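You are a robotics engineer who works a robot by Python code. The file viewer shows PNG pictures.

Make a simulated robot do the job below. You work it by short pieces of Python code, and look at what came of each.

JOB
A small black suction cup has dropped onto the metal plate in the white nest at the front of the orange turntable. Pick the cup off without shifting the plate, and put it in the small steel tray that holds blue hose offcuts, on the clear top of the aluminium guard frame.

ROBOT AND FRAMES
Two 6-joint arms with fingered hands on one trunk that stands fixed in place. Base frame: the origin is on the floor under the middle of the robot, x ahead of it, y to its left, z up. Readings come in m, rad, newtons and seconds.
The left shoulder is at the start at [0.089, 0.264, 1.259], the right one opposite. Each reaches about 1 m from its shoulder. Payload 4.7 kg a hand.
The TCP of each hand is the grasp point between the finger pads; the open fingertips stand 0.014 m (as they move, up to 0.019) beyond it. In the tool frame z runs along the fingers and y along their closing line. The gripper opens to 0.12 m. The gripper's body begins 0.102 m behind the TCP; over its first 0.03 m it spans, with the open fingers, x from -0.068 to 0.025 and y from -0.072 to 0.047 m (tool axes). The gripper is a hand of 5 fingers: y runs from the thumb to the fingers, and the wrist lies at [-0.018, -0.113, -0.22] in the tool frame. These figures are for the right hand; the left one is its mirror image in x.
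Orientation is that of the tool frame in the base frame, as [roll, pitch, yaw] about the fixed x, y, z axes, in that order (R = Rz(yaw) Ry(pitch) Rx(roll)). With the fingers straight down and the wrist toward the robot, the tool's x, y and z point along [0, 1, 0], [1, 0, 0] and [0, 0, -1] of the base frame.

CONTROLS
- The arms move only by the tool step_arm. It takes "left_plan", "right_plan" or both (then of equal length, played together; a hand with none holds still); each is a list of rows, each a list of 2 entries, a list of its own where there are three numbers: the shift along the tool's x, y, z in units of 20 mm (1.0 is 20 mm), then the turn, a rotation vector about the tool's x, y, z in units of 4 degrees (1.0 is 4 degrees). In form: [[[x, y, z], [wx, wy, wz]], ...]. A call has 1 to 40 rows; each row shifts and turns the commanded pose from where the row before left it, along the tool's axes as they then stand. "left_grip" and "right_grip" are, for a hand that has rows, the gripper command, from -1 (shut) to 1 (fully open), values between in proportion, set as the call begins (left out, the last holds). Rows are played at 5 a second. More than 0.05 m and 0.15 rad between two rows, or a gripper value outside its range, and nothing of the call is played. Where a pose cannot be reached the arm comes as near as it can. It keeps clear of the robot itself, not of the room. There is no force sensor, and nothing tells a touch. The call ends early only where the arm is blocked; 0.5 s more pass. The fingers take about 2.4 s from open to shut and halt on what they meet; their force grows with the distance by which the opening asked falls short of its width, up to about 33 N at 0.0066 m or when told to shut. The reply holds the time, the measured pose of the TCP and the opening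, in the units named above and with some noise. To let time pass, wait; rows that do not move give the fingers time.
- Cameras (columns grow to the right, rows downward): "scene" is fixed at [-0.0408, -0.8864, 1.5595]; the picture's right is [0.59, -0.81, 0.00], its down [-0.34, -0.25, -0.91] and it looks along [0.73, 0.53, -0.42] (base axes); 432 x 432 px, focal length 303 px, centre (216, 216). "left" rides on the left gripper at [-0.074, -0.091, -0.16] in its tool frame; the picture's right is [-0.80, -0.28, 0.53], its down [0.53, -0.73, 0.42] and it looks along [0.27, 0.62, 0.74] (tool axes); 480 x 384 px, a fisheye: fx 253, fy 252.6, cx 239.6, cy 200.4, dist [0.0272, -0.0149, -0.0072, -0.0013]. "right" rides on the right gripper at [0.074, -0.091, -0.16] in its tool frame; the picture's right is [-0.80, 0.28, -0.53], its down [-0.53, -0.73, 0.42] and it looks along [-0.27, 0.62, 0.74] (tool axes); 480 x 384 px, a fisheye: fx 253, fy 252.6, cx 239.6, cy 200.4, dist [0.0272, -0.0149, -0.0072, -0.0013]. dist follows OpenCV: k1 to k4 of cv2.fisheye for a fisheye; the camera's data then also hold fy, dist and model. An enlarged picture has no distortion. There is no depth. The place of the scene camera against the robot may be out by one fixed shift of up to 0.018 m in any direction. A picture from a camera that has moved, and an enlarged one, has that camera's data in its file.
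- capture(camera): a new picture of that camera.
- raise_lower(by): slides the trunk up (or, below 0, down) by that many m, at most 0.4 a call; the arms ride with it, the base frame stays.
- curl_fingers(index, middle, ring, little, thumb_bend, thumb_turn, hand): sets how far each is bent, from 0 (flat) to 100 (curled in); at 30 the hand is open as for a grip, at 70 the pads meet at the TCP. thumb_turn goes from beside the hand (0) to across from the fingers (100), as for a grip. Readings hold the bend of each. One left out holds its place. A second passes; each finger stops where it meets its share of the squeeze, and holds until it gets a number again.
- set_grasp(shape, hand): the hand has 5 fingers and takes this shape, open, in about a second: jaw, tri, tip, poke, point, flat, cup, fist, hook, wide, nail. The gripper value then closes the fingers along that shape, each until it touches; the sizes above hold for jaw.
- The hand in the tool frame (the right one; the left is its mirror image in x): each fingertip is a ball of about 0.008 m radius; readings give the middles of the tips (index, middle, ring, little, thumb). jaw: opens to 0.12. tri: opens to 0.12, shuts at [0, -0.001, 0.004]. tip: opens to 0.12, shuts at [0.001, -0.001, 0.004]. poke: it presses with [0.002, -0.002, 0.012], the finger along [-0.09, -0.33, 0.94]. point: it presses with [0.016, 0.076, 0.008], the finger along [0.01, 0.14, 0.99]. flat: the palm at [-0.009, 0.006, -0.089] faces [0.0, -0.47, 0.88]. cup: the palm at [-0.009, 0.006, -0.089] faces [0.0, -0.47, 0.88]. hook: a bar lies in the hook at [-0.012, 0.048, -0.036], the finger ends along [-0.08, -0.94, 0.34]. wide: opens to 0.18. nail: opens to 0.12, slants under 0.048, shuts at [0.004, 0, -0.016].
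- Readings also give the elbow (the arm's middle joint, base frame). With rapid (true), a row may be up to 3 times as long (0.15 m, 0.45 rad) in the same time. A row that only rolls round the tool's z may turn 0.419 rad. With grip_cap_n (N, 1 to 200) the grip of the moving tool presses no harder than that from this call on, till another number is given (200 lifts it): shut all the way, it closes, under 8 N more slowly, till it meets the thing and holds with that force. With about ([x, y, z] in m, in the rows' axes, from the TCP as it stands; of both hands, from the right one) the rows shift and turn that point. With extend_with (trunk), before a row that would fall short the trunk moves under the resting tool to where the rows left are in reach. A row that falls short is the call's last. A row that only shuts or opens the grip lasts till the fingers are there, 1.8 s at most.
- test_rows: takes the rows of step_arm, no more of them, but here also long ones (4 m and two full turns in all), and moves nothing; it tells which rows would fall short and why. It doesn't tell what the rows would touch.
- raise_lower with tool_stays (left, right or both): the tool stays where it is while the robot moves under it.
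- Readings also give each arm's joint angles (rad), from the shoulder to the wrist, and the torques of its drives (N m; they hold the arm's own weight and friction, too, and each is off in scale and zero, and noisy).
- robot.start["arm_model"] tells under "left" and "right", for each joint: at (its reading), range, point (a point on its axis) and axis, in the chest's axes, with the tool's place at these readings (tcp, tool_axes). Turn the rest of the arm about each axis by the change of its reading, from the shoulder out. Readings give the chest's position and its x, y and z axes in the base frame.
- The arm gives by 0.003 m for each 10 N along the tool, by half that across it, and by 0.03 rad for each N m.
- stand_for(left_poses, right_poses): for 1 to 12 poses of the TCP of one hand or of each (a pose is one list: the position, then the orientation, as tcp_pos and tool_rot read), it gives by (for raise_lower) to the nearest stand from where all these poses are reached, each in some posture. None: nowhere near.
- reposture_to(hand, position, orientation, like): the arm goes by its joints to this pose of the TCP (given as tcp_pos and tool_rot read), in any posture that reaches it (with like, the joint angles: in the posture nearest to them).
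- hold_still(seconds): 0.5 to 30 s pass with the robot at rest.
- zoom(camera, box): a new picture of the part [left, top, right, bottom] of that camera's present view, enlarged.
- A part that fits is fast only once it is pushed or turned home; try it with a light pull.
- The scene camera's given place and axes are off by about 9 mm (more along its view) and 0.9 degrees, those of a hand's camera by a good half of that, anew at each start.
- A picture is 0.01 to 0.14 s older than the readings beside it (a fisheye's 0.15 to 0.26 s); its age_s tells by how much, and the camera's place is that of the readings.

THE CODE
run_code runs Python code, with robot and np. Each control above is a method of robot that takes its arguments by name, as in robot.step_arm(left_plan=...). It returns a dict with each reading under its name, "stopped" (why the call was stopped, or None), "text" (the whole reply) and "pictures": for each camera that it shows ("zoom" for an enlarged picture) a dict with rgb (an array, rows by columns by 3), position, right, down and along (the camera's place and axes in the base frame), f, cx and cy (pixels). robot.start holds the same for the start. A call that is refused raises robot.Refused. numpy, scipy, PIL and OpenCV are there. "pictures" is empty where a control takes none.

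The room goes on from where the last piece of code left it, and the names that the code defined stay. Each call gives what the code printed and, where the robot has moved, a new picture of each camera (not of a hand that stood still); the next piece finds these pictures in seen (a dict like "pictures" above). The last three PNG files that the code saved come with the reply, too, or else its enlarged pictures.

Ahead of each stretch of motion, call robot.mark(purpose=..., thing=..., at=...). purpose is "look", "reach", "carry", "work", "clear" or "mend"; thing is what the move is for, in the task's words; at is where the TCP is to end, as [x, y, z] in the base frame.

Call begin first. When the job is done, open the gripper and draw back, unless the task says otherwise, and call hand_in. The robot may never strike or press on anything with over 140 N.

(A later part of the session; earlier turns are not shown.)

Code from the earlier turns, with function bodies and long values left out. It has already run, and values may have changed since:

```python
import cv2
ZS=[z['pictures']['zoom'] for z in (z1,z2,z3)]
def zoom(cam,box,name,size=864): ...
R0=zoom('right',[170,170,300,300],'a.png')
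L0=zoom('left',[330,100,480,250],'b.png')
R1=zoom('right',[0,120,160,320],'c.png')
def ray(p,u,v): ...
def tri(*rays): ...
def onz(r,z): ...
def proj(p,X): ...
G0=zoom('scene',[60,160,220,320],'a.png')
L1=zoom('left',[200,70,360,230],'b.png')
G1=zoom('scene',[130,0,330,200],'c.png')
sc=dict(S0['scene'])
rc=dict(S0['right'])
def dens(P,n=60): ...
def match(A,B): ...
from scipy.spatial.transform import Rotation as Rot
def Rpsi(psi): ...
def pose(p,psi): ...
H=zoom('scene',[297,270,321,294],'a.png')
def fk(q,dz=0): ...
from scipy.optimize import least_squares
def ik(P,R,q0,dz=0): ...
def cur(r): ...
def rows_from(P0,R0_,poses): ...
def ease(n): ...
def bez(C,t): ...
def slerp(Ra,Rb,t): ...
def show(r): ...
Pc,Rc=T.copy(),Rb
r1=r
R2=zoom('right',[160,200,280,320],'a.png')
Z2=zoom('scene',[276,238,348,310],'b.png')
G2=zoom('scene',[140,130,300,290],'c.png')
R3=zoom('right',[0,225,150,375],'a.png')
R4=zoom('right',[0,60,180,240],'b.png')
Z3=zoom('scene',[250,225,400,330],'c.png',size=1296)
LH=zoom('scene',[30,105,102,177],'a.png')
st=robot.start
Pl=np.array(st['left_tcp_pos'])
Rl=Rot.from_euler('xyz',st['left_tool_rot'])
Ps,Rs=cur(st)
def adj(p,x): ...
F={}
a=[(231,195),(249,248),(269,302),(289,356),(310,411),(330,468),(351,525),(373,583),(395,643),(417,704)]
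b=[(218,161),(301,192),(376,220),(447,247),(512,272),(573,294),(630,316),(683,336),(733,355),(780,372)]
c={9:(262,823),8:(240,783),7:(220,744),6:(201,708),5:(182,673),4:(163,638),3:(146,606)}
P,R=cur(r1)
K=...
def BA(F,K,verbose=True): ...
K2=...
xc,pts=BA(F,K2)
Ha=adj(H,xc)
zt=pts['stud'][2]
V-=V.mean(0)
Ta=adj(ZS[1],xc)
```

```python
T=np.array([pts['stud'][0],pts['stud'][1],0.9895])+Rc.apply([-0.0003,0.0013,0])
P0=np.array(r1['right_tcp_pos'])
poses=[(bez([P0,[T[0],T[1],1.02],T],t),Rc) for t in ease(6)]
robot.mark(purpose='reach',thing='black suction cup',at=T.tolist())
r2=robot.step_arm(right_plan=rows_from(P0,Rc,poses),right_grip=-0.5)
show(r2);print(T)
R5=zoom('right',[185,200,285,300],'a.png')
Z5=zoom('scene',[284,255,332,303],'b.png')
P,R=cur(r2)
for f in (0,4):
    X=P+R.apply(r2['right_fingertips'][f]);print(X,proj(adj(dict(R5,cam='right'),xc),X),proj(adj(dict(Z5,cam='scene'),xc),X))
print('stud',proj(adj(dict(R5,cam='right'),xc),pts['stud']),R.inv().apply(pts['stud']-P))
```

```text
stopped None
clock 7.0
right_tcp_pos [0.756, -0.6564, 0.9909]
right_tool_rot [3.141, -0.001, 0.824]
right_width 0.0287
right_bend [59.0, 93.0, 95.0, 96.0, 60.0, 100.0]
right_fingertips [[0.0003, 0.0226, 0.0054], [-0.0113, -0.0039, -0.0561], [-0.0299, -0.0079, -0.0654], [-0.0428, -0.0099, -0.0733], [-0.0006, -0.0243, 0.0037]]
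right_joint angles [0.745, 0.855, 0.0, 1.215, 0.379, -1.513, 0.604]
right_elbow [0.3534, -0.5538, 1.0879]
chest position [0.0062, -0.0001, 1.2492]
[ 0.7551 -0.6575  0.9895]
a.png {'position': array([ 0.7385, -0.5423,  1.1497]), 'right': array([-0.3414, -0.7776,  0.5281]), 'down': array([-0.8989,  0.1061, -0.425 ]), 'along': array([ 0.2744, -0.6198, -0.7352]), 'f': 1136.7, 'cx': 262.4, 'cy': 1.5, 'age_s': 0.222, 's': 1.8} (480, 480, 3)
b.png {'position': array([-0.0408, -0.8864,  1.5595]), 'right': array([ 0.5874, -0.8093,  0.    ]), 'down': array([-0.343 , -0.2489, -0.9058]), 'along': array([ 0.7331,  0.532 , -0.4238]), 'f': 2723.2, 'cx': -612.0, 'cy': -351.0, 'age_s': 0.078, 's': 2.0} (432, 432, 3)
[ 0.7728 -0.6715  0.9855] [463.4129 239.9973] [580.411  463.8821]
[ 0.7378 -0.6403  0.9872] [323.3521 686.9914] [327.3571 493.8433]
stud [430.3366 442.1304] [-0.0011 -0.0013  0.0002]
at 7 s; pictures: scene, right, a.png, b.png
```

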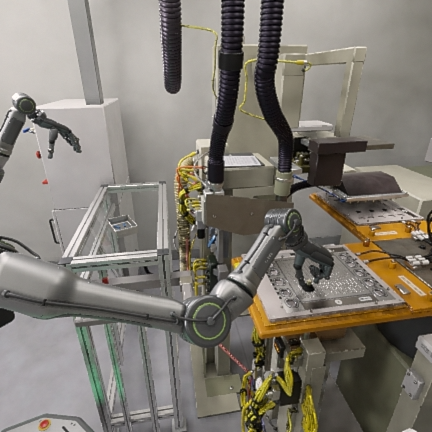

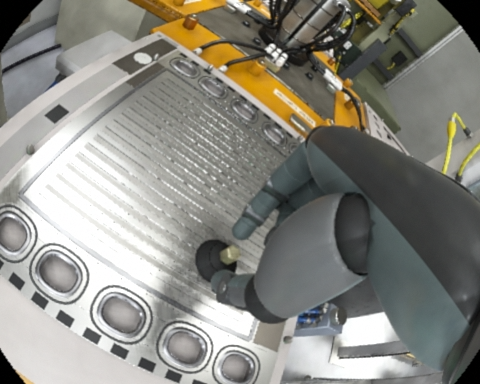

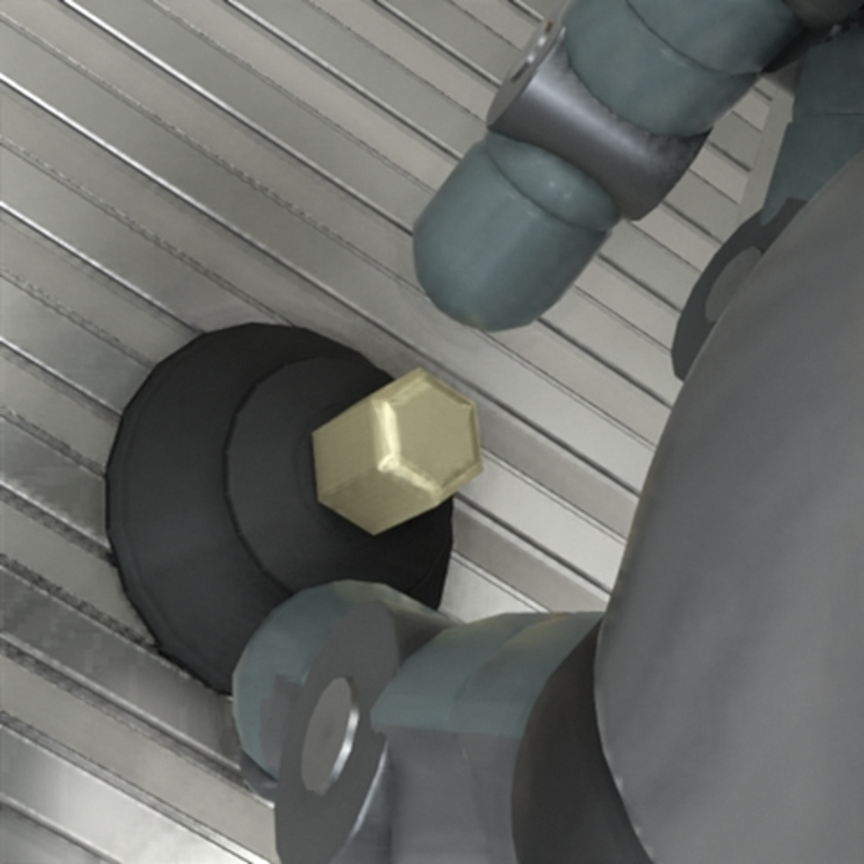

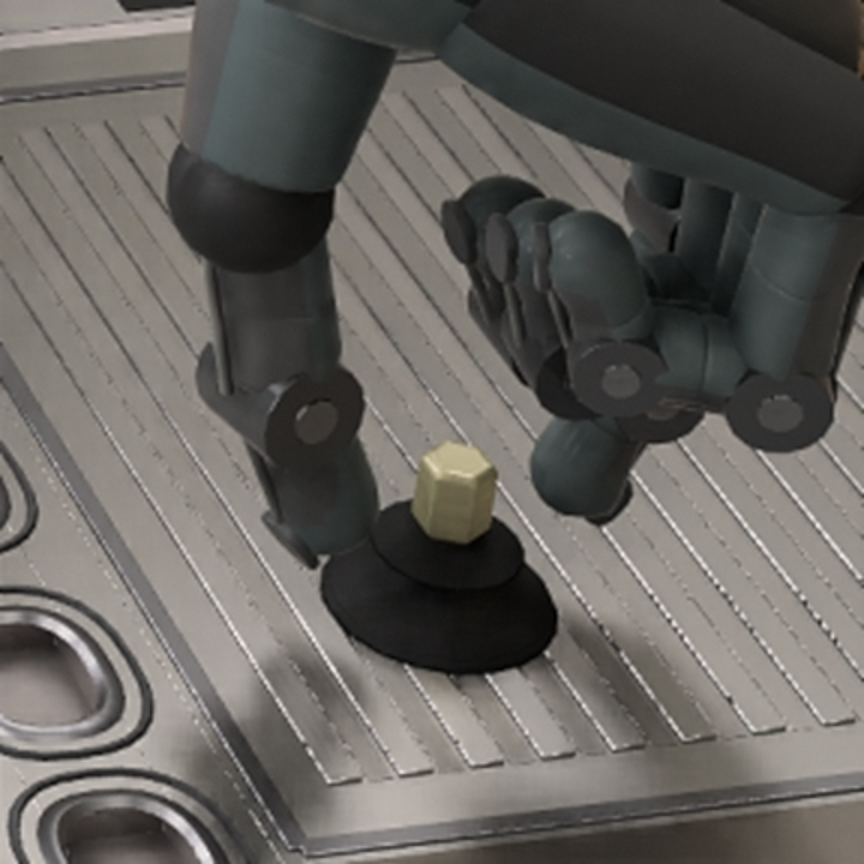

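```python
Z0=[[0,0,0],[0,0,0]]
robot.mark(purpose='reach',thing='black suction cup',at=[0.7555,-0.657,0.9895])
r3=robot.step_arm(right_plan=[[[-0.03,0,0.07],[0,0,0]],Z0,Z0,Z0,Z0],right_grip=-1,grip_cap_n=10)
show(r3)
R6=zoom('right',[185,200,285,300],'a.png')
Z6=zoom('scene',[284,255,332,303],'b.png')
```

```text
stopped None
clock 8.7
right_tcp_pos [0.7544, -0.6571, 0.9865]
right_tool_rot [3.141, -0.001, 0.825]
right_width 0.0085
right_bend [67.0, 97.0, 98.0, 99.0, 66.0, 100.0]
right_fingertips [[0.0005, 0.0104, 0.0049], [-0.0103, -0.0042, -0.063], [-0.0298, -0.008, -0.072], [-0.0433, -0.0076, -0.0787], [-0.0001, -0.0139, 0.0029]]
right_joint angles [0.742, 0.855, 0.0, 1.213, 0.379, -1.508, 0.604]
right_elbow [0.356, -0.553, 1.0854]
chest position [0.0061, -0.0, 1.2492]
a.png {'position': array([ 0.7379, -0.5433,  1.1466]), 'right': array([-0.3394, -0.7803,  0.5255]), 'down': array([-0.8997,  0.1061, -0.4235]), 'along': array([ 0.2746, -0.6164, -0.7379]), 'f': 1136.7, 'cx': 262.4, 'cy': 1.5, 'age_s': 0.242, 's': 1.8} (480, 480, 3)
b.png {'position': array([-0.0408, -0.8864,  1.5595]), 'right': array([ 0.5874, -0.8093,  0.    ]), 'down': array([-0.343 , -0.2489, -0.9058]), 'along': array([ 0.7331,  0.532 , -0.4238]), 'f': 2723.2, 'cx': -612.0, 'cy': -351.0, 'age_s': 0.065, 's': 2.0} (432, 432, 3)
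at 9 s; pictures: scene, right, a.png, b.png
```

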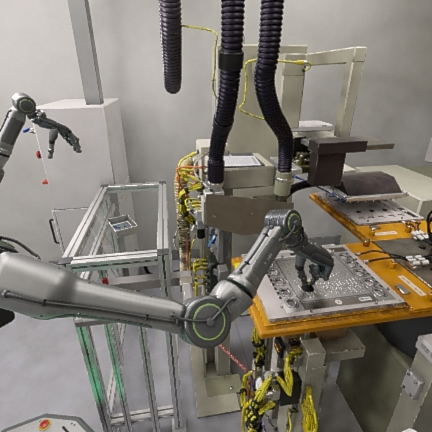

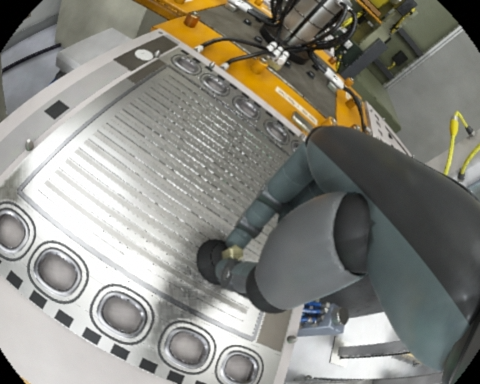

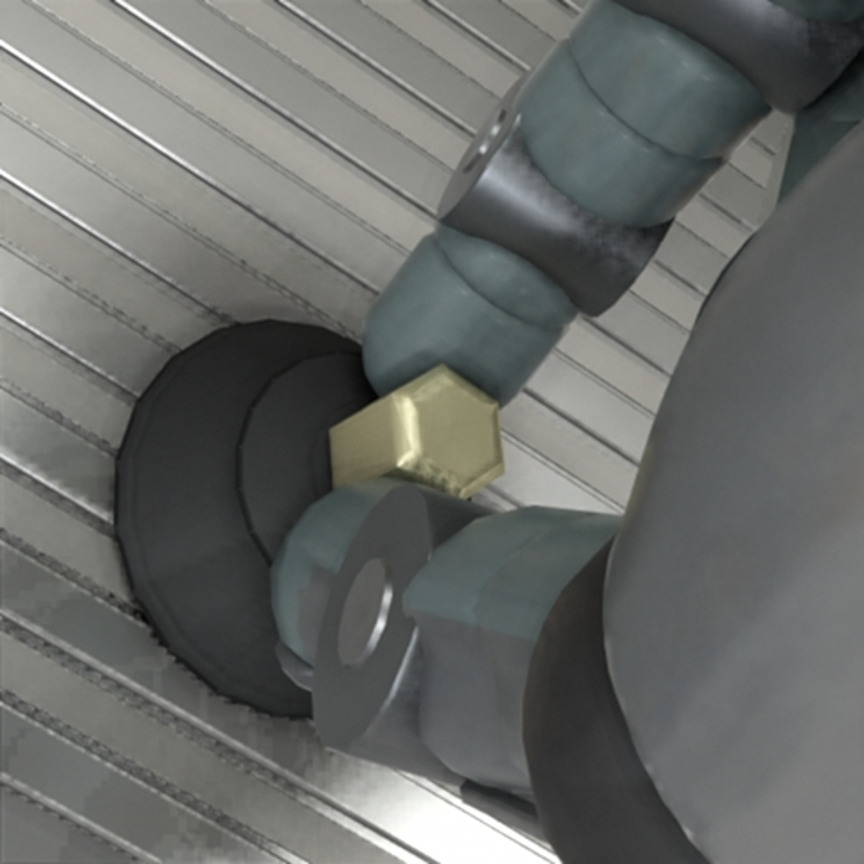

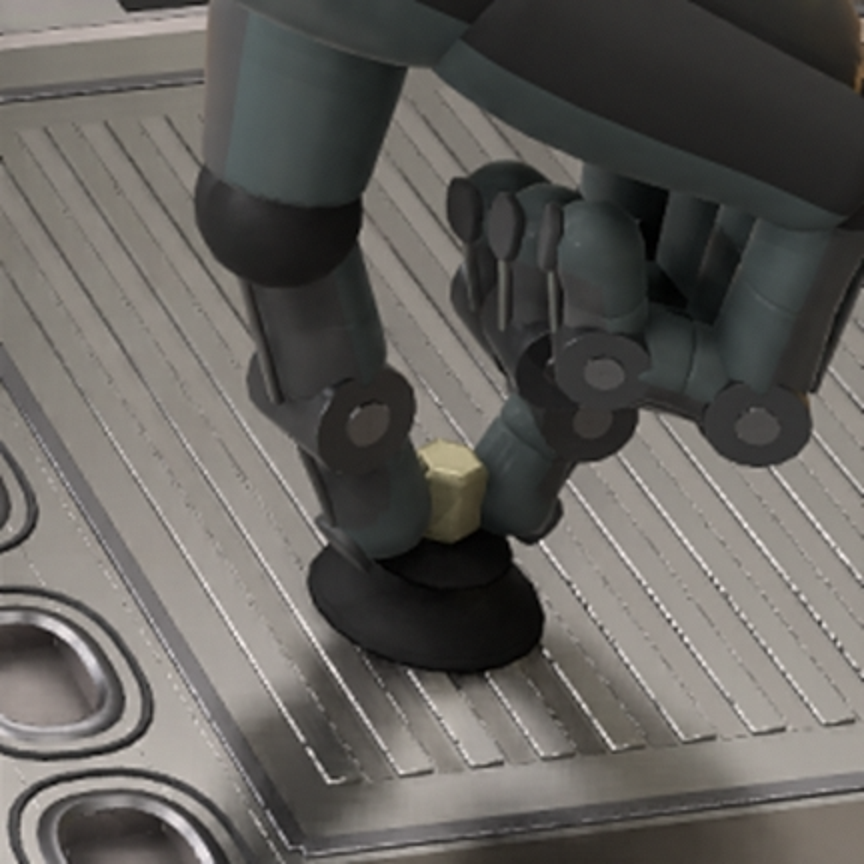

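```python
robot.mark(purpose='carry',thing='black suction cup',at=[0.7545,-0.657,1.018])
r4=robot.step_arm(right_plan=[[[0,0,-d],[0,0,0]] for d in (0.15,0.25,0.4,0.4,0.3)])
show(r4)
R7=zoom('right',[185,200,285,300],'a.png')
Z7=zoom('scene',[272,250,344,322],'b.png')
Z8=zoom('scene',[98,200,146,248],'c.png')
```

```text
stopped None
clock 10.2
right_tcp_pos [0.7554, -0.6587, 1.019]
right_tool_rot [3.141, -0.001, 0.825]
right_width 0.0085
right_bend [67.0, 100.0, 100.0, 100.0, 66.0, 100.0]
right_fingertips [[0.0005, 0.0104, 0.0049], [-0.0101, -0.0026, -0.0691], [-0.0303, -0.0062, -0.0786], [-0.0443, -0.0066, -0.0841], [-0.0001, -0.0139, 0.0029]]
right_joint angles [0.778, 0.878, 0.0, 1.222, 0.393, -1.555, 0.595]
right_elbow [0.3596, -0.5572, 1.1015]
chest position [0.0061, -0.0, 1.2492]
a.png {'position': array([ 0.7383, -0.5431,  1.1767]), 'right': array([-0.3384, -0.7802,  0.5261]), 'down': array([-0.8992,  0.1033, -0.4252]), 'along': array([ 0.2774, -0.6169, -0.7365]), 'f': 1136.7, 'cx': 262.4, 'cy': 1.5, 'age_s': 0.229, 's': 1.8} (480, 480, 3)
b.png {'position': array([-0.0408, -0.8864,  1.5595]), 'right': array([ 0.5874, -0.8093,  0.    ]), 'down': array([-0.343 , -0.2489, -0.9058]), 'along': array([ 0.7331,  0.532 , -0.4238]), 'f': 1815.4, 'cx': -336.0, 'cy': -204.0, 'age_s': 0.085, 's': 2.0} (432, 432, 3)
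c.png {'position': array([-0.0408, -0.8864,  1.5595]), 'right': array([ 0.5874, -0.8093,  0.    ]), 'down': array([-0.343 , -0.2489, -0.9058]), 'along': array([ 0.7331,  0.532 , -0.4238]), 'f': 2723.2, 'cx': 1062.0, 'cy': 144.0, 'age_s': 0.085, 's': 2.0} (432, 432, 3)
at 10 s; pictures: scene, right, a.png, b.png, c.png
```

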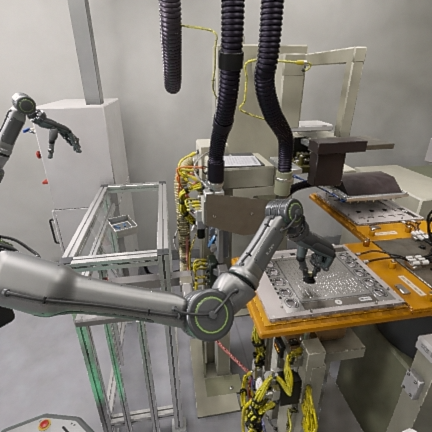

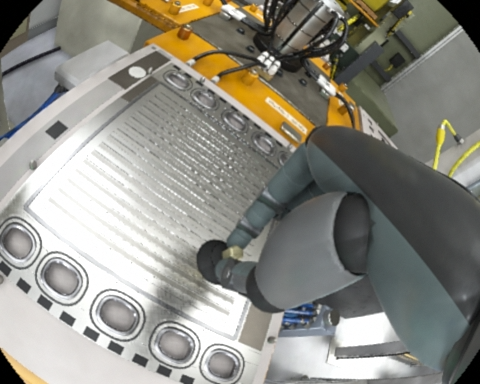

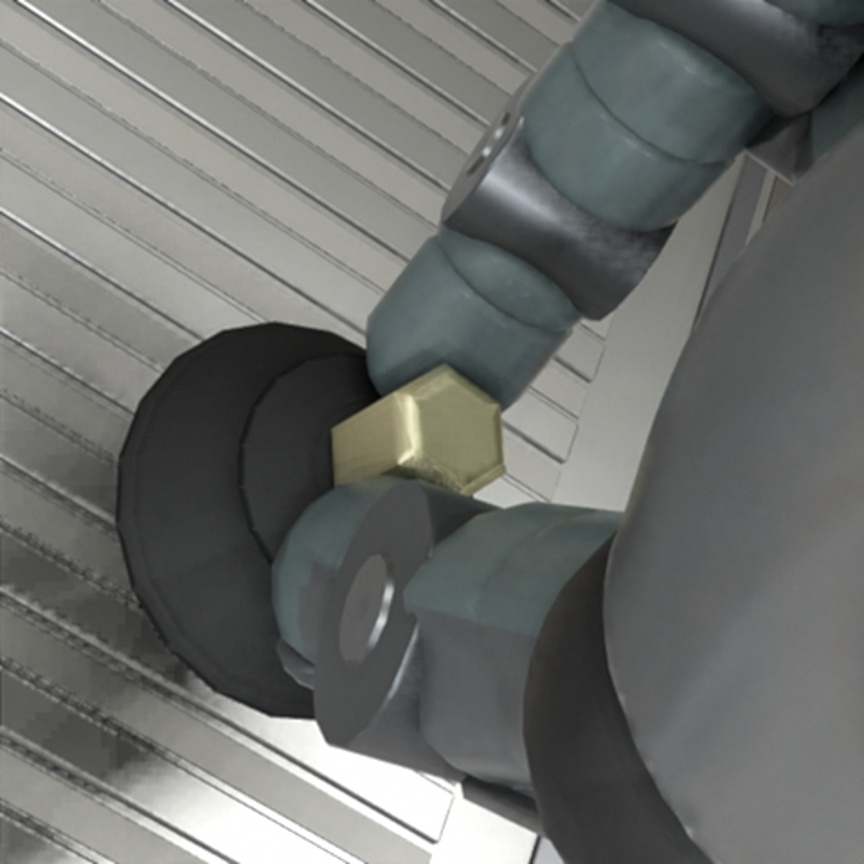

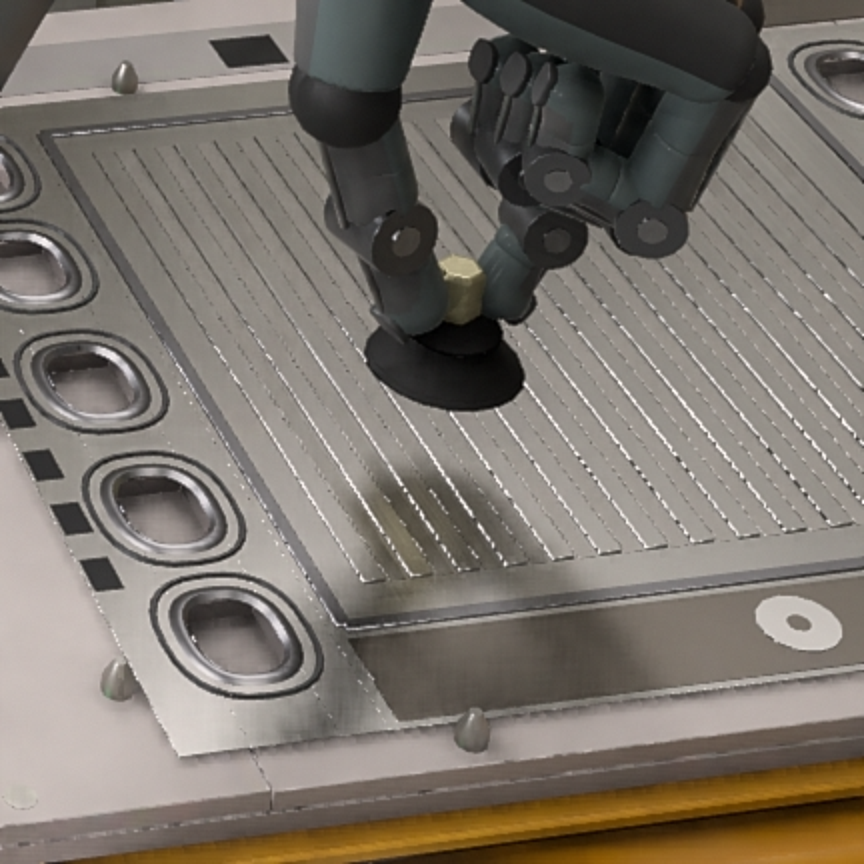

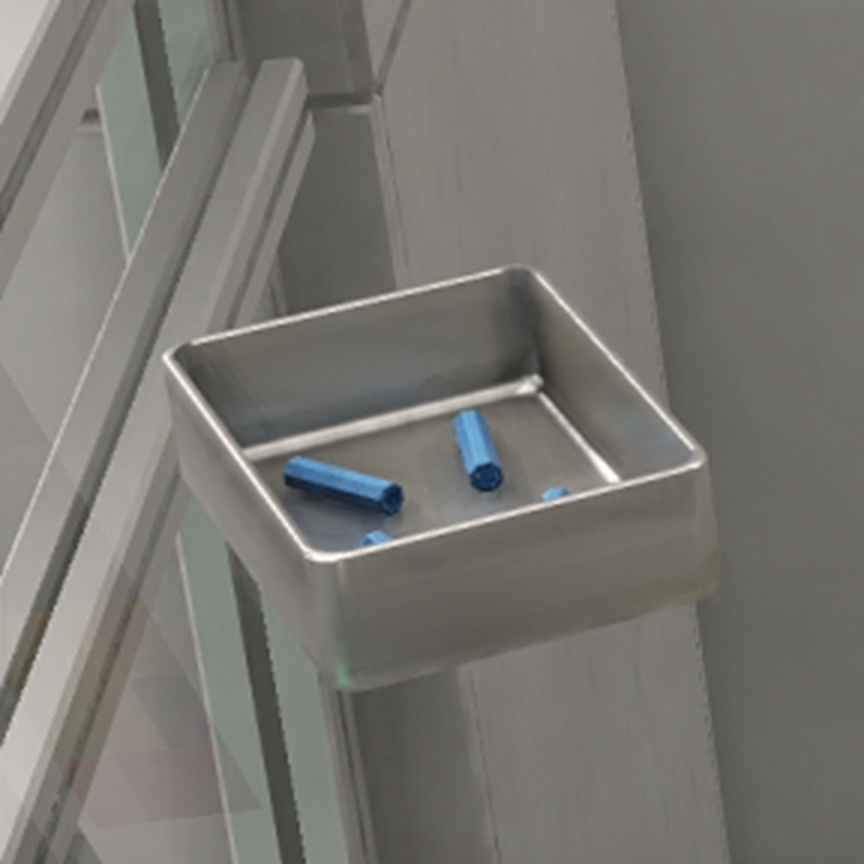

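```python
G2a=adj(G2,xc);rca=adj(rc,xc);R1a=adj(R1,xc);Z8a=adj(dict(Z8,cam='scene'),xc)
print('yellow loop',tri(ray(G2a,248,375),ray(rca,224,152)),'bracket TL',tri(ray(G2a,358,345),ray(rca,350,214)),'blue',tri(ray(G2a,372,635),ray(R1a,712,150)),'low cables',tri(ray(G2a,295,705),ray(R1a,603,135)))
for q in [(290,470),(392,497),(467,418),(487,476),(376,540),(556,495)]: print(onz(ray(Z8a,*q),0.992))
dz=0.14
P4,R4_=cur(r4)
Pst=P4+[0,0,dz]
def carry(psi1,Tend,n=26):
    out=[]
    for t in ease(n):
        p=bez([Pst,[0.58,-0.53,1.12],[0.52,-0.12,1.10],Tend],t)
        out.append((p,Rpsi(-43+(psi1+43)*t)))
    return out
for psi1 in (70,80):
    ps=carry(psi1,np.array([0.648,0.085,1.09]))
    rows=rows_from(Pst,R4_,ps)
    print(psi1,max(np.linalg.norm(r[0]) for r in rows)*0.02,max(np.linalg.norm(r[1]) for r in rows)*4)
    q=np.array(r4['right_joint angles'])
    for p,R in ps[::2]:
        q,e=ik(p,R.as_matrix(),q,dz);print(p,q,round(e,4),fk(q,dz)[2][3],fk(q,dz)[2][5])
    down=[[[0,0,2.0],[0,0,0]]]*2
    print(robot.test_rows(right_plan=rows+down)['text'])
```

```text
yellow loop (array([ 0.8304, -0.1019,  1.1056]), [0.0009, 0.0009]) bracket TL (array([ 0.754 , -0.2657,  1.1878]), [0.0002, 0.0002]) blue (array([ 0.8485, -0.2025,  0.9067]), [0.0027, 0.0027]) low cables (array([ 0.8916, -0.0793,  0.772 ]), [0.0003, 0.0003])
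[0.6426 0.1394 0.992 ]
[0.6474 0.1086 0.992 ]
[0.6841 0.128  0.992 ]
[0.667  0.0994 0.992 ]
[0.6315 0.0939 0.992 ]
[0.6699 0.0785 0.992 ]
70 0.0529298801363602 6.810322434425752
[ 0.7535 -0.6573  1.1586] [ 0.7853  0.8689  0.      1.2045  0.3856 -1.5489  0.5859] 0.0 [ 0.3632 -0.5533  1.2414] [ 0.6579 -0.5937  1.3789]
[ 0.7387 -0.6453  1.1553] [ 0.7304  0.8873  0.      1.301   0.4406 -1.5672  0.5812] 0.0 [ 0.3463 -0.5633  1.2314] [ 0.6396 -0.5872  1.3755]
[ 0.7116 -0.6183  1.1491] [ 0.6379  0.9171  0.      1.4675  0.5358 -1.589   0.5763] 0.0 [ 0.3169 -0.5788  1.2167] [ 0.6068 -0.5715  1.3694]
[ 0.6769 -0.572   1.1409] [ 0.5361  0.9399  0.      1.6703  0.6417 -1.6045  0.5691] 0.0 [ 0.2844 -0.5919  1.2012] [ 0.5661 -0.5423  1.3612]
[ 0.6408 -0.5042  1.1316] [ 0.4606  0.9195  0.      1.8787  0.7189 -1.6322  0.5411] 0.0 [ 0.2637 -0.5911  1.1801] [ 0.5262 -0.4966  1.3519]
[ 0.6093 -0.4165  1.1223] [ 0.4423  0.8053  0.      2.061   0.7365 -1.7163  0.4604] 0.0 [ 0.269  -0.5596  1.1421] [ 0.4959 -0.4344  1.3425]
[ 0.5879 -0.3155  1.1136] [ 0.4788  0.5725  0.      2.1786  0.6793 -1.8652  0.2979] 0.0 [ 0.2987 -0.4796  1.0903] [ 0.4818 -0.3593  1.3339]
[ 0.5795 -0.2111  1.1062] [ 0.5328  0.2719  0.      2.1962  0.5471 -2.002   0.0495] 0.0 [ 0.3262 -0.3585  1.0523] [ 0.4867 -0.2786  1.3265]
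[ 0.5842 -0.1143  1.1004] [ 0.5699  0.017   0.      2.1027  0.4195 -2.0071 -0.2196] 0.0085 [ 0.3306 -0.2491  1.0434] [ 0.5099 -0.2055  1.3143]
[ 0.599  -0.0337  1.0959] [ 0.6403 -0.1613  0.      1.9519  0.322  -2.0039 -0.4201] 0.0 [ 0.3379 -0.1692  1.062 ] [ 0.5414 -0.133   1.3162]
[0.6184 0.0261 1.0929] [ 0.7119 -0.2336  0.      1.773   0.3235 -1.9338 -0.5383] 0.0 [ 0.3493 -0.1341  1.0837] [ 0.5772 -0.081   1.3132]
[0.6361 0.0644 1.091 ] [ 0.781  -0.2538  0.      1.6184  0.3578 -1.8688 -0.6083] 0.0 [ 0.3644 -0.1202  1.1036] [ 0.607  -0.0466  1.3113]
[0.6466 0.0827 1.0901] [ 0.8236 -0.256   0.      1.528   0.3848 -1.8302 -0.6445] 0.0 [ 0.3745 -0.1156  1.1159] [ 0.6238 -0.0298  1.3104]
right hand would fall short: row 16, 17, 18, 21, 22, 23, 24, 25, 26, 27, 28 (row 16: joint 5 at its end (1 is at the shoulder); short by 0.021 m and 0.052 rad; the last pose is in reach with the trunk moved by -0.15 m; with extend_with the robot looks for a place from which the rows are in reach)
right fingertips at the last pose, as now bent (base frame): [[0.653, 0.097, 0.865], [0.659, 0.08, 0.939], [0.676, 0.07, 0.948], [0.689, 0.065, 0.954], [0.646, 0.073, 0.867]]
80 0.052929880136360186 7.413005835702373
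[ 0.7535 -0.6573  1.1586] [ 0.7852  0.869   0.      1.2045  0.3861 -1.5486  0.5854] 0.0 [ 0.3632 -0.5534  1.2414] [ 0.6579 -0.5938  1.3789]
[ 0.7387 -0.6453  1.1553] [ 0.7296  0.8885  0.      1.301   0.4447 -1.5647  0.5765] 0.0 [ 0.346  -0.5637  1.2315] [ 0.6393 -0.5878  1.3755]
[ 0.7116 -0.6183  1.1491] [ 0.6361  0.9204  0.      1.4664  0.5471 -1.5814  0.5633] 0.0 [ 0.3159 -0.5799  1.2172] [ 0.6061 -0.5731  1.3694]
[ 0.6769 -0.572   1.1409] [ 0.5328  0.9468  0.      1.6664  0.6634 -1.5884  0.5441] 0.0 [ 0.2825 -0.5939  1.2026] [ 0.5652 -0.5456  1.3612]
[ 0.6408 -0.5042  1.1316] [ 0.4559  0.9316  0.      1.8702  0.7539 -1.605   0.5013] 0.0 [ 0.2609 -0.5945  1.183 ] [ 0.526  -0.502   1.3519]
[ 0.6093 -0.4165  1.1223] [ 0.4374  0.8242  0.      2.0466  0.7881 -1.6785  0.407 ] 0.0 [ 0.2656 -0.5656  1.1467] [ 0.4974 -0.4418  1.3425]
[ 0.5879 -0.3155  1.1136] [ 0.4764  0.5996  0.      2.1583  0.7531 -1.8238  0.2393] 0.0 [ 0.2963 -0.4895  1.0958] [ 0.4861 -0.3684  1.3339]
[ 0.5795 -0.2111  1.1062] [ 0.5364  0.3068  0.      2.17    0.6484 -1.9705 -0.004 ] 0.0 [ 0.3276 -0.3725  1.0574] [ 0.4945 -0.2882  1.3265]
[ 0.5842 -0.1143  1.1004] [ 0.5866  0.0554  0.      2.071   0.5378 -2.0071 -0.272 ] 0.0061 [ 0.3388 -0.2639  1.0489] [ 0.5213 -0.2136  1.3164]
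[ 0.599  -0.0337  1.0959] [ 0.6603 -0.1191  0.      1.908   0.4519 -2.0071 -0.486 ] 0.0012 [ 0.3486 -0.185   1.0662] [ 0.5568 -0.1408  1.3154]
[0.6184 0.0261 1.0929] [ 0.7407 -0.1946  0.      1.7189  0.4485 -1.9517 -0.6253] 0.0 [ 0.3626 -0.1473  1.09  ] [ 0.5947 -0.0862  1.3132]
[0.6361 0.0644 1.091 ] [ 0.8159 -0.2176  0.      1.5525  0.4786 -1.891  -0.7153] 0.0 [ 0.3788 -0.1314  1.1123] [ 0.626  -0.05    1.3113]
[0.6466 0.0827 1.0901] [ 0.8622 -0.2216  0.      1.4543  0.5029 -1.8541 -0.7633] 0.0 [ 0.3892 -0.1256  1.1263] [ 0.6436 -0.032   1.3104]
right hand would fall short: row 17, 18, 28 (row 17: joint 5 at its end (1 is at the shoulder); short by 0.036 m and 0.087 rad; the last pose is in reach with the trunk moved by -0.05 m; with extend_with the robot looks for a place from which the rows are in reach)
right fingertips at the last pose, as now bent (base frame): [[0.651, 0.097, 0.865], [0.659, 0.081, 0.939], [0.679, 0.075, 0.948], [0.692, 0.071, 0.954], [0.648, 0.072, 0.867]]
at 10 s; pictures: scene
```

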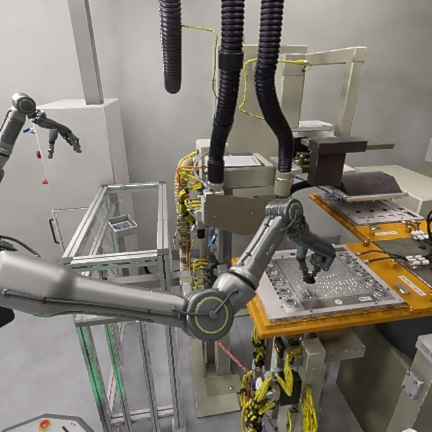

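```python
dz=0.16
Pst=P4+[0,0,dz]
def carry(psi1,Tend,lean,n=30):
    out=[]
    for t in ease(n):
        p=bez([Pst,[0.59,-0.54,1.13],[0.54,-0.12,1.10],Tend],t)
        a=np.radians(lean)*np.sin(np.pi*t**2)
        h=np.arctan2(p[1]+0.264,p[0]-0.089)
        L=Rot.from_rotvec(a*np.array([np.sin(h),-np.cos(h),0]))
        out.append((p,L*Rpsi(-43+(psi1+43)*t)))
    return out
for psi1,lean in ((85,7),(90,7),(90,10)):
    ps=carry(psi1,np.array([0.648,0.08,1.09]),lean)
    rows=rows_from(Pst,R4_,ps)
    print(psi1,lean,max(np.linalg.norm(r[0]) for r in rows)*0.02,max(np.linalg.norm(r[1]) for r in rows)*4)
    q=np.array(r4['right_joint angles'])
    if (psi1,lean)==(90,7):
      for p,R in ps[::2]:
        q,e=ik(p,R.as_matrix(),q,dz);print(p,q,round(e,4),fk(q,dz)[2][3])
    down=[[[0,0,2.0],[0,0,0]]]*2+[[[0,1,0],[0,0,0]]]
    print(robot.test_rows(right_plan=rows+down)['text'])
```

```text
85 7 0.04617546091882543 6.736473578078053
right hand would fall short: row 32, 33 (row 32: the arm would meet the robot's body; short by 0.005 m and 0.0 rad; the last pose is in reach with the trunk moved by -0.1 m; with extend_with the robot looks for a place from which the rows are in reach)
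right fingertips at the last pose, as now bent (base frame): [[0.652, 0.112, 0.844], [0.661, 0.097, 0.919], [0.681, 0.092, 0.928], [0.695, 0.09, 0.934], [0.65, 0.087, 0.846]]
90 7 0.046175460918825434 6.99549274001718
[ 0.754  -0.6577  1.1786] [ 0.7871  0.8683  0.      1.2007  0.3844 -1.5473  0.585 ] 0.0 [ 0.3638 -0.553   1.2617]
[ 0.7435 -0.6495  1.1754] [ 0.745   0.8833  0.      1.2702  0.4308 -1.5553  0.5732] 0.0 [ 0.3508 -0.5609  1.2542]
[ 0.7237 -0.6309  1.1694] [ 0.67    0.9091  0.      1.3944  0.5146 -1.5617  0.5532] 0.0 [ 0.3269 -0.5742  1.2421]
[ 0.6975 -0.5992  1.1611] [ 0.5775  0.9363  0.      1.5531  0.6173 -1.5567  0.5264] 0.0 [ 0.297  -0.5882  1.2288]
[ 0.6682 -0.5515  1.1511] [ 0.488   0.9468  0.      1.727   0.7115 -1.5427  0.4857] 0.0 [ 0.269  -0.5966  1.2138]
[ 0.6398 -0.4871  1.1404] [ 0.4248  0.9122  0.      1.898   0.7709 -1.5428  0.4149] 0.0 [ 0.2529 -0.5911  1.1913]
[ 0.6158 -0.4083  1.1298] [ 0.4044  0.8022  0.      2.0449  0.7833 -1.5882  0.2947] 0.0 [ 0.256  -0.5608  1.1542]
[ 0.5992 -0.3198  1.1199] [ 0.4229  0.6091  0.      2.1417  0.7534 -1.6824  0.1138] 0.0 [ 0.2758 -0.4963  1.107 ]
[ 0.5914 -0.2288  1.1112] [ 0.4616  0.3674  0.      2.1637  0.693  -1.7893 -0.1182] 0.0 [ 0.2988 -0.4024  1.0685]
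[ 0.5925 -0.1424  1.1042] [ 0.5109  0.1374  0.      2.1018  0.6213 -1.8687 -0.3638] 0.0 [ 0.3153 -0.3042  1.0547]
[ 0.601  -0.0671  1.0987] [ 0.5758 -0.033   0.      1.9692  0.5648 -1.9077 -0.5739] 0.0 [ 0.3292 -0.2276  1.0641]
[ 0.6141 -0.0068  1.0948] [ 0.6591 -0.1318  0.      1.793   0.5425 -1.9134 -0.7244] 0.0 [ 0.3468 -0.1798  1.0861]
[0.6284 0.037  1.0923] [ 0.7499 -0.1764  0.      1.6076  0.5519 -1.898  -0.8252] 0.0 [ 0.3676 -0.1539  1.1121]
[0.6404 0.0649 1.0908] [ 0.8285 -0.1916  0.      1.4508  0.5743 -1.8752 -0.8924] 0.0 [ 0.3858 -0.1406  1.1354]
[0.6471 0.0784 1.0901] [ 0.8744 -0.1951  0.      1.3597  0.5908 -1.8589 -0.9286] 0.0 [ 0.3962 -0.1349  1.1496]
right hand would fall short: row 33 (row 33: the arm would meet the robot's body; short by 0.008 m and 0.0 rad; the last pose is in reach with the trunk moved by -0.05 m; with extend_with the robot looks for a place from which the rows are in reach)
right fingertips at the last pose, as now bent (base frame): [[0.649, 0.112, 0.845], [0.66, 0.098, 0.919], [0.68, 0.095, 0.928], [0.694, 0.094, 0.934], [0.65, 0.087, 0.847]]
90 10 0.04617546091882543 7.041361247224237
right hand would fall short: row 33 (row 33: the arm would meet the robot's body; short by 0.008 m and 0.0 rad; the last pose is in reach with the trunk moved by -0.05 m; with extend_with the robot looks for a place from which the rows are in reach)
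right fingertips at the last pose, as now bent (base frame): [[0.65, 0.112, 0.845], [0.66, 0.098, 0.919], [0.68, 0.095, 0.928], [0.694, 0.094, 0.934], [0.651, 0.087, 0.847]]
at 10 s; pictures: scene
```

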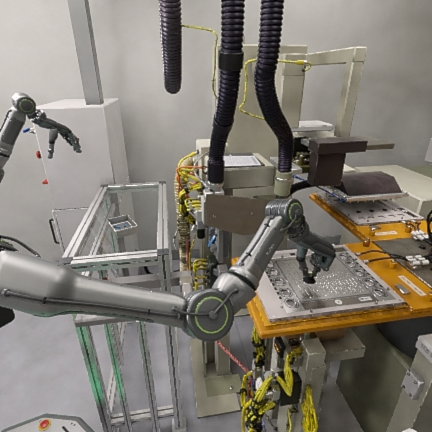

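```python
for dz,psi1,lean in ((0.14,100,9),(0.14,110,9),(0.12,105,12)):
    Pst=P4+[0,0,dz]
    ps=carry(psi1,np.array([0.648,0.08,1.09]),lean)
    Re=ps[-1][1]
    ex=[(np.array(p),Re) for p in ([0.648,0.08,1.05],[0.648,0.08,1.01],[0.648,0.10,1.01],[0.66,0.12,1.01],[0.63,0.08,1.01],[0.615,0.06,1.01])]
    rows=rows_from(Pst,R4_,ps+ex)
    print(dz,psi1,lean,max(np.linalg.norm(r[0]) for r in rows[:30])*0.02,max(np.linalg.norm(r[1]) for r in rows)*4)
    q,e=ik(ex[1][0],Re.as_matrix(),[0.87,-0.19,0,1.36,0.59,-1.86,-0.93],dz);print(q,e,fk(q,dz)[2][3])
    print(robot.test_rows(right_plan=rows)['text'].split('\n')[0])
```

```text
0.14 100 9 0.04611203355639027 7.540164374909329
[ 0.8636 -0.1921  0.      1.1799  0.6182 -1.8026 -1.174 ] 1.6193817177726414e-10 [ 0.3942 -0.1371  1.1262]
every row is in reach
0.14 110 9 0.046112033556390264 8.056894835270008
[ 0.9221 -0.1794  0.      1.069   0.6705 -1.8435 -1.3259] 1.0717694130975916e-14 [ 0.4093 -0.1364  1.1446]
every row is in reach
0.12 105 12 0.04605930715990868 7.8473417023352425
[ 0.9111 -0.1808  0.      1.1541  0.6633 -1.8549 -1.2154] 4.4206971570147747e-10 [ 0.4067 -0.137   1.1211]
every row is in reach
at 10 s; pictures: scene
```

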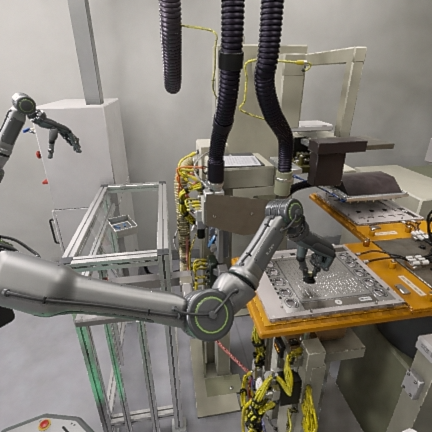

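```python
Tend=np.array([0.648,0.08,1.09])
robot.mark(purpose='carry',thing='black suction cup',at=Tend.tolist())
r5=robot.raise_lower(by=0.14);show(r5)
Pst,R5_=cur(r5)
ps=carry(100,Tend,9)
rows=rows_from(Pst,R5_,ps)
t=robot.test_rows(right_plan=rows)['text'];print(t)
if t.startswith('every row') and r5['stopped'] is None and 0.006<r5['right_width']<0.012:
    r6=robot.step_arm(right_plan=rows);show(r6)
    R8=zoom('right',[120,180,300,360],'a.png')
    Z9=zoom('scene',[86,178,158,250],'b.png')
```

```text
stopped None
clock 12.7
right_tcp_pos [0.7559, -0.6585, 1.1565]
right_tool_rot [-3.141, -0.001, 0.825]
right_width 0.0001
right_bend [69.0, 98.0, 99.0, 100.0, 70.0, 100.0]
right_fingertips [[0.0017, 0.0028, 0.0045], [-0.0097, -0.0037, -0.0656], [-0.0301, -0.0079, -0.0729], [-0.043, -0.0084, -0.0802], [-0.0003, -0.0088, 0.0038]]
right_joint angles [0.777, 0.878, 0.0, 1.222, 0.393, -1.553, 0.595]
right_elbow [0.3602, -0.556, 1.2437]
chest position [0.0074, -0.0002, 1.3889]
every row is in reach
right fingertips at the last pose, as now bent (base frame): [[0.648, 0.083, 1.087], [0.66, 0.078, 1.158], [0.681, 0.078, 1.166], [0.693, 0.08, 1.173], [0.652, 0.071, 1.087]]
at 13 s; pictures: scene, right, left
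```

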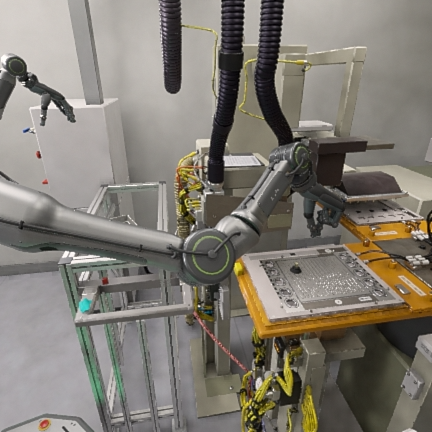

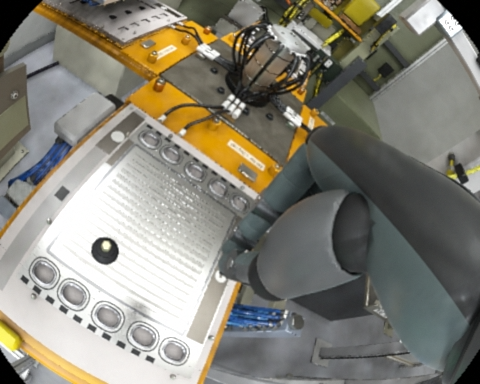

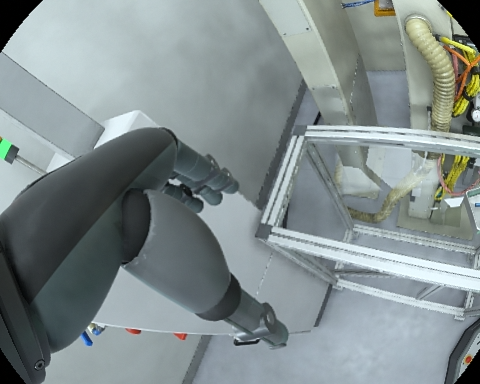

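```python
S5=dict(seen)
R9=zoom('right',[75,215,140,280],'a.png')
Z10=zoom('scene',[272,250,344,322],'b.png')
H2=zoom('scene',[284,256,308,280],'c.png')
d=np.abs(Z10['rgb'].astype(int)-ZS[0]['rgb'].astype(int)).mean(2)
a=cv2.cvtColor(ZS[0]['rgb'],cv2.COLOR_RGB2GRAY).astype(np.float32);b=cv2.cvtColor(Z10['rgb'],cv2.COLOR_RGB2GRAY).astype(np.float32)
print(cv2.phaseCorrelate(a[220:380,20:170],b[220:380,20:170]),cv2.phaseCorrelate(a[280:345,360:432],b[280:345,360:432]))
```

```text
a.png {'position': array([ 0.7375, -0.5427,  1.3171]), 'right': array([-0.341 , -0.7791,  0.5259]), 'down': array([-0.8985,  0.1056, -0.4261]), 'along': array([ 0.2764, -0.6179, -0.7361]), 'f': 1298.5, 'cx': 1017.4, 'cy': -46.0, 'age_s': 0.247, 's': 1.8} (480, 480, 3)
b.png {'position': array([-0.0408, -0.8864,  1.5595]), 'right': array([ 0.5874, -0.8093,  0.    ]), 'down': array([-0.343 , -0.2489, -0.9058]), 'along': array([ 0.7331,  0.532 , -0.4238]), 'f': 1815.4, 'cx': -336.0, 'cy': -204.0, 'age_s': 0.103, 's': 2.0} (432, 432, 3)
c.png {'position': array([-0.0408, -0.8864,  1.5595]), 'right': array([ 0.5874, -0.8093,  0.    ]), 'down': array([-0.343 , -0.2489, -0.9058]), 'along': array([ 0.7331,  0.532 , -0.4238]), 'f': 4841.2, 'cx': -1064.0, 'cy': -616.0, 'age_s': 0.103, 's': 2.0} (432, 432, 3)
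((-0.06450321461939268, -0.1170974295299203), 0.9800551923116049) ((-0.19344386624642596, -0.022424893083048403), 0.9596979463541949)
at 14 s; pictures: a.png, b.png, c.png
```

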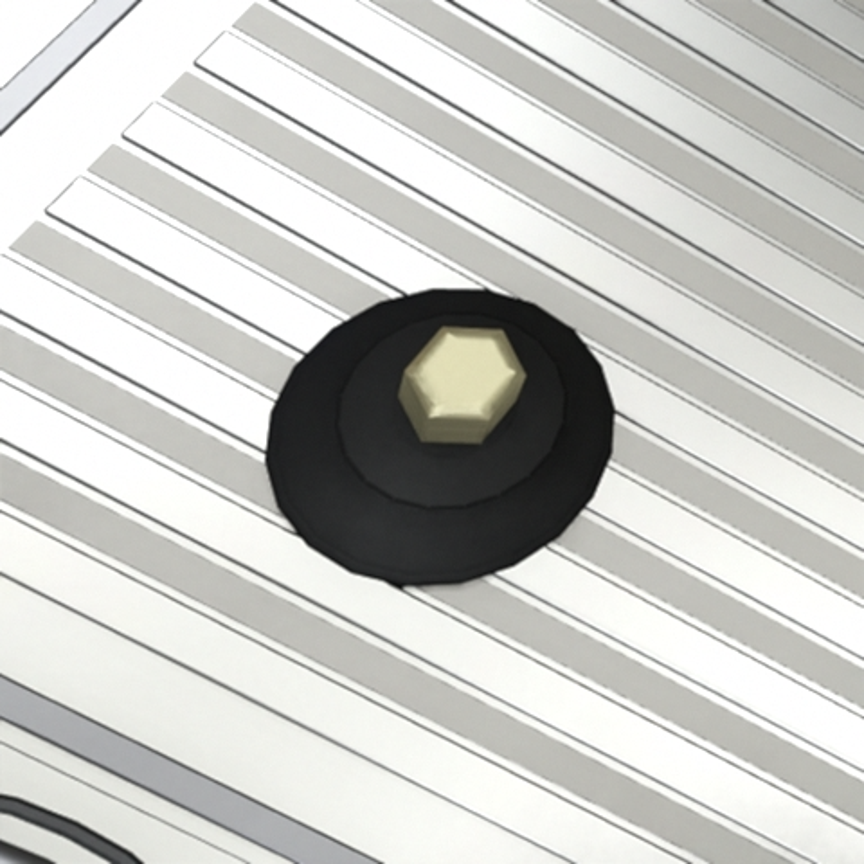

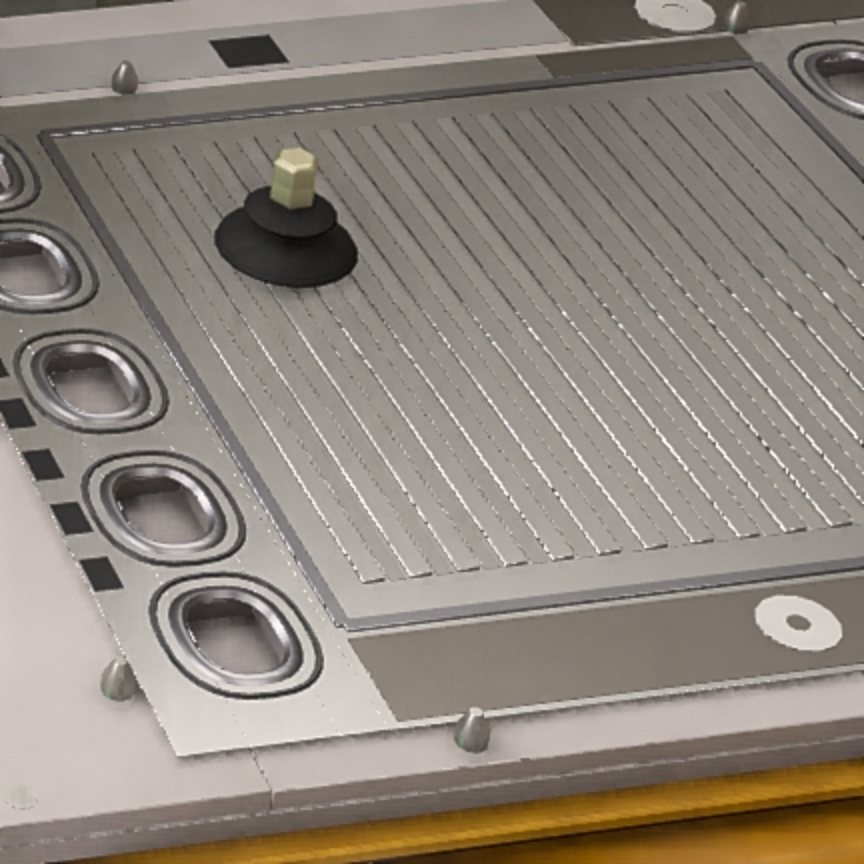

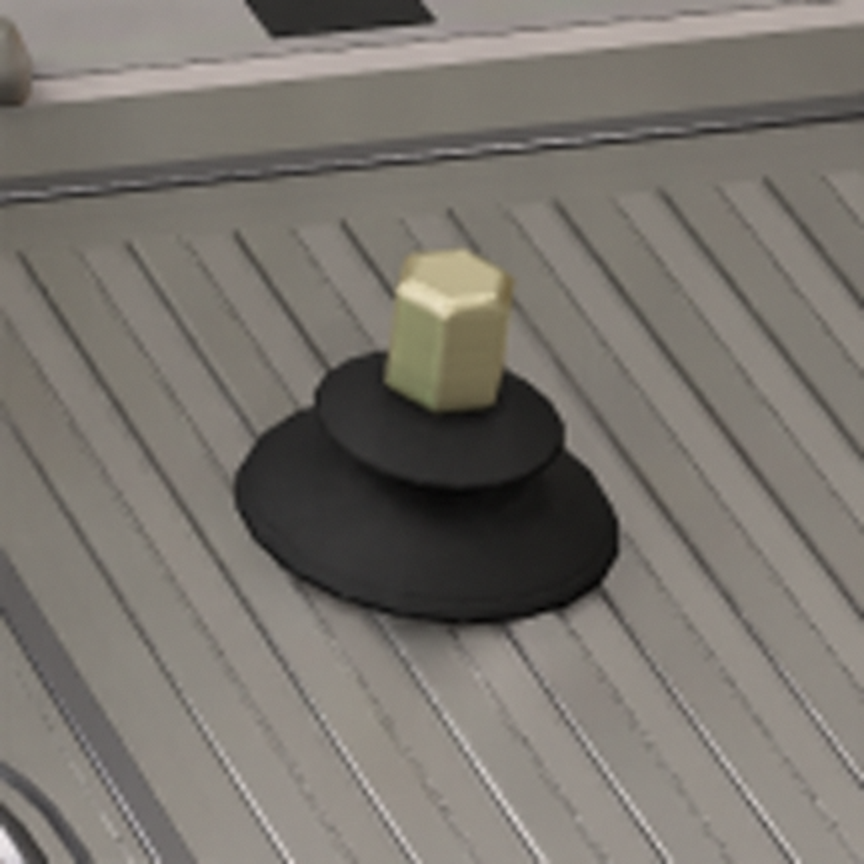

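```python
R9a=adj(dict(R9,cam='right'),xc);H2a=adj(dict(H2,cam='scene'),xc)
st2,e=tri(ray(R9a,466,370),ray(H2a,455,279));print(st2,e)
print(tri(ray(R9a,440,436),ray(H2a,427,512)))
print(onz(ray(R9a,466,370),0.9907),onz(ray(H2a,455,279),0.9907))
V=np.array([onz(ray(R9a,*q),0.989) for q in [(444,327),(502,329),(525,375),(492,418),(430,416),(406,371)]]);V-=V.mean(0)
print(np.degrees(np.arctan2(V[:,1],V[:,0]))%60,np.linalg.norm(V,axis=1))
# where the stud sat in the first grip
for Rz,Zz,ru,zu,rr in ((R6,Z6,(452,430),(450,460),r3),(R7,Z7,(453,429),(461,268),r4)):
    X,e=tri(ray(adj(dict(Rz,cam='right'),xc),*ru),ray(adj(dict(Zz,cam='scene'),xc),*zu));P,R=cur(rr);print(R.inv().apply(X-P),e)
print(r3['text'][-600:]);print(r5['text'][:300])
```

```text
[ 0.8223 -0.5884  0.9906] [0.0006, 0.0006]
(array([ 0.8221, -0.5881,  0.9614]), [0.0001, 0.0001])
[ 0.8226 -0.589   0.9907] [ 0.8217 -0.588   0.9907]
[13.5597 15.2633 13.6725 15.385  13.943  15.0521] [0.0064 0.0065 0.0063 0.0065 0.0064 0.0064]
[ 0.0003 -0.0017 -0.0051] [0.0005, 0.0005]
[ 0.0012 -0.0025 -0.0023] [0.0007, 0.0007]
nd: [67.0, 97.0, 98.0, 99.0, 66.0, 100.0]
right_fingertips: [[0.0005, 0.0104, 0.0049], [-0.0103, -0.0042, -0.063], [-0.0298, -0.008, -0.072], [-0.0433, -0.0076, -0.0787], [-0.0001, -0.0139, 0.0029]]
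right_joint angles: [0.742, 0.855, 0.0, 1.213, 0.379, -1.508, 0.604]
right_joint torques: [18.83, 19.05, -0.05, 6.96, -0.43, 0.59, 0.07]
right_elbow: [0.356, -0.553, 1.0854]
right joints allow a turn about the tool's z of: [1.222, -1.396]
trunk travel left (down, up): [-0.725, 0.215]
chest position: [0.0061, -0.0, 1.2492]
chest axes: [[1.0, 0.0, -0.0047], [0.0, 1.0, 0.0002], [0.0047, -0.0002, 1.0]]
clock: 12.7
left_tcp_pos: [0.6888, 0.494, 1.3829]
left_tool_rot: [-3.139, 0.001, 1.572]
left_width: 0.1193
left_shape: jaw
left_bend: [30.0, 30.0, 30.0, 30.0, 30.0, 97.0]
left_fingertips: [[-0.0077, 0.0678, 0.0037], [0.0129, 0.0681, 0.0052], [0.0328, 0.069, 0.0007], [0.0508, 0.0674, -0.0226], [0.000
at 14 s; pictures: none, as the robot has not moved
```

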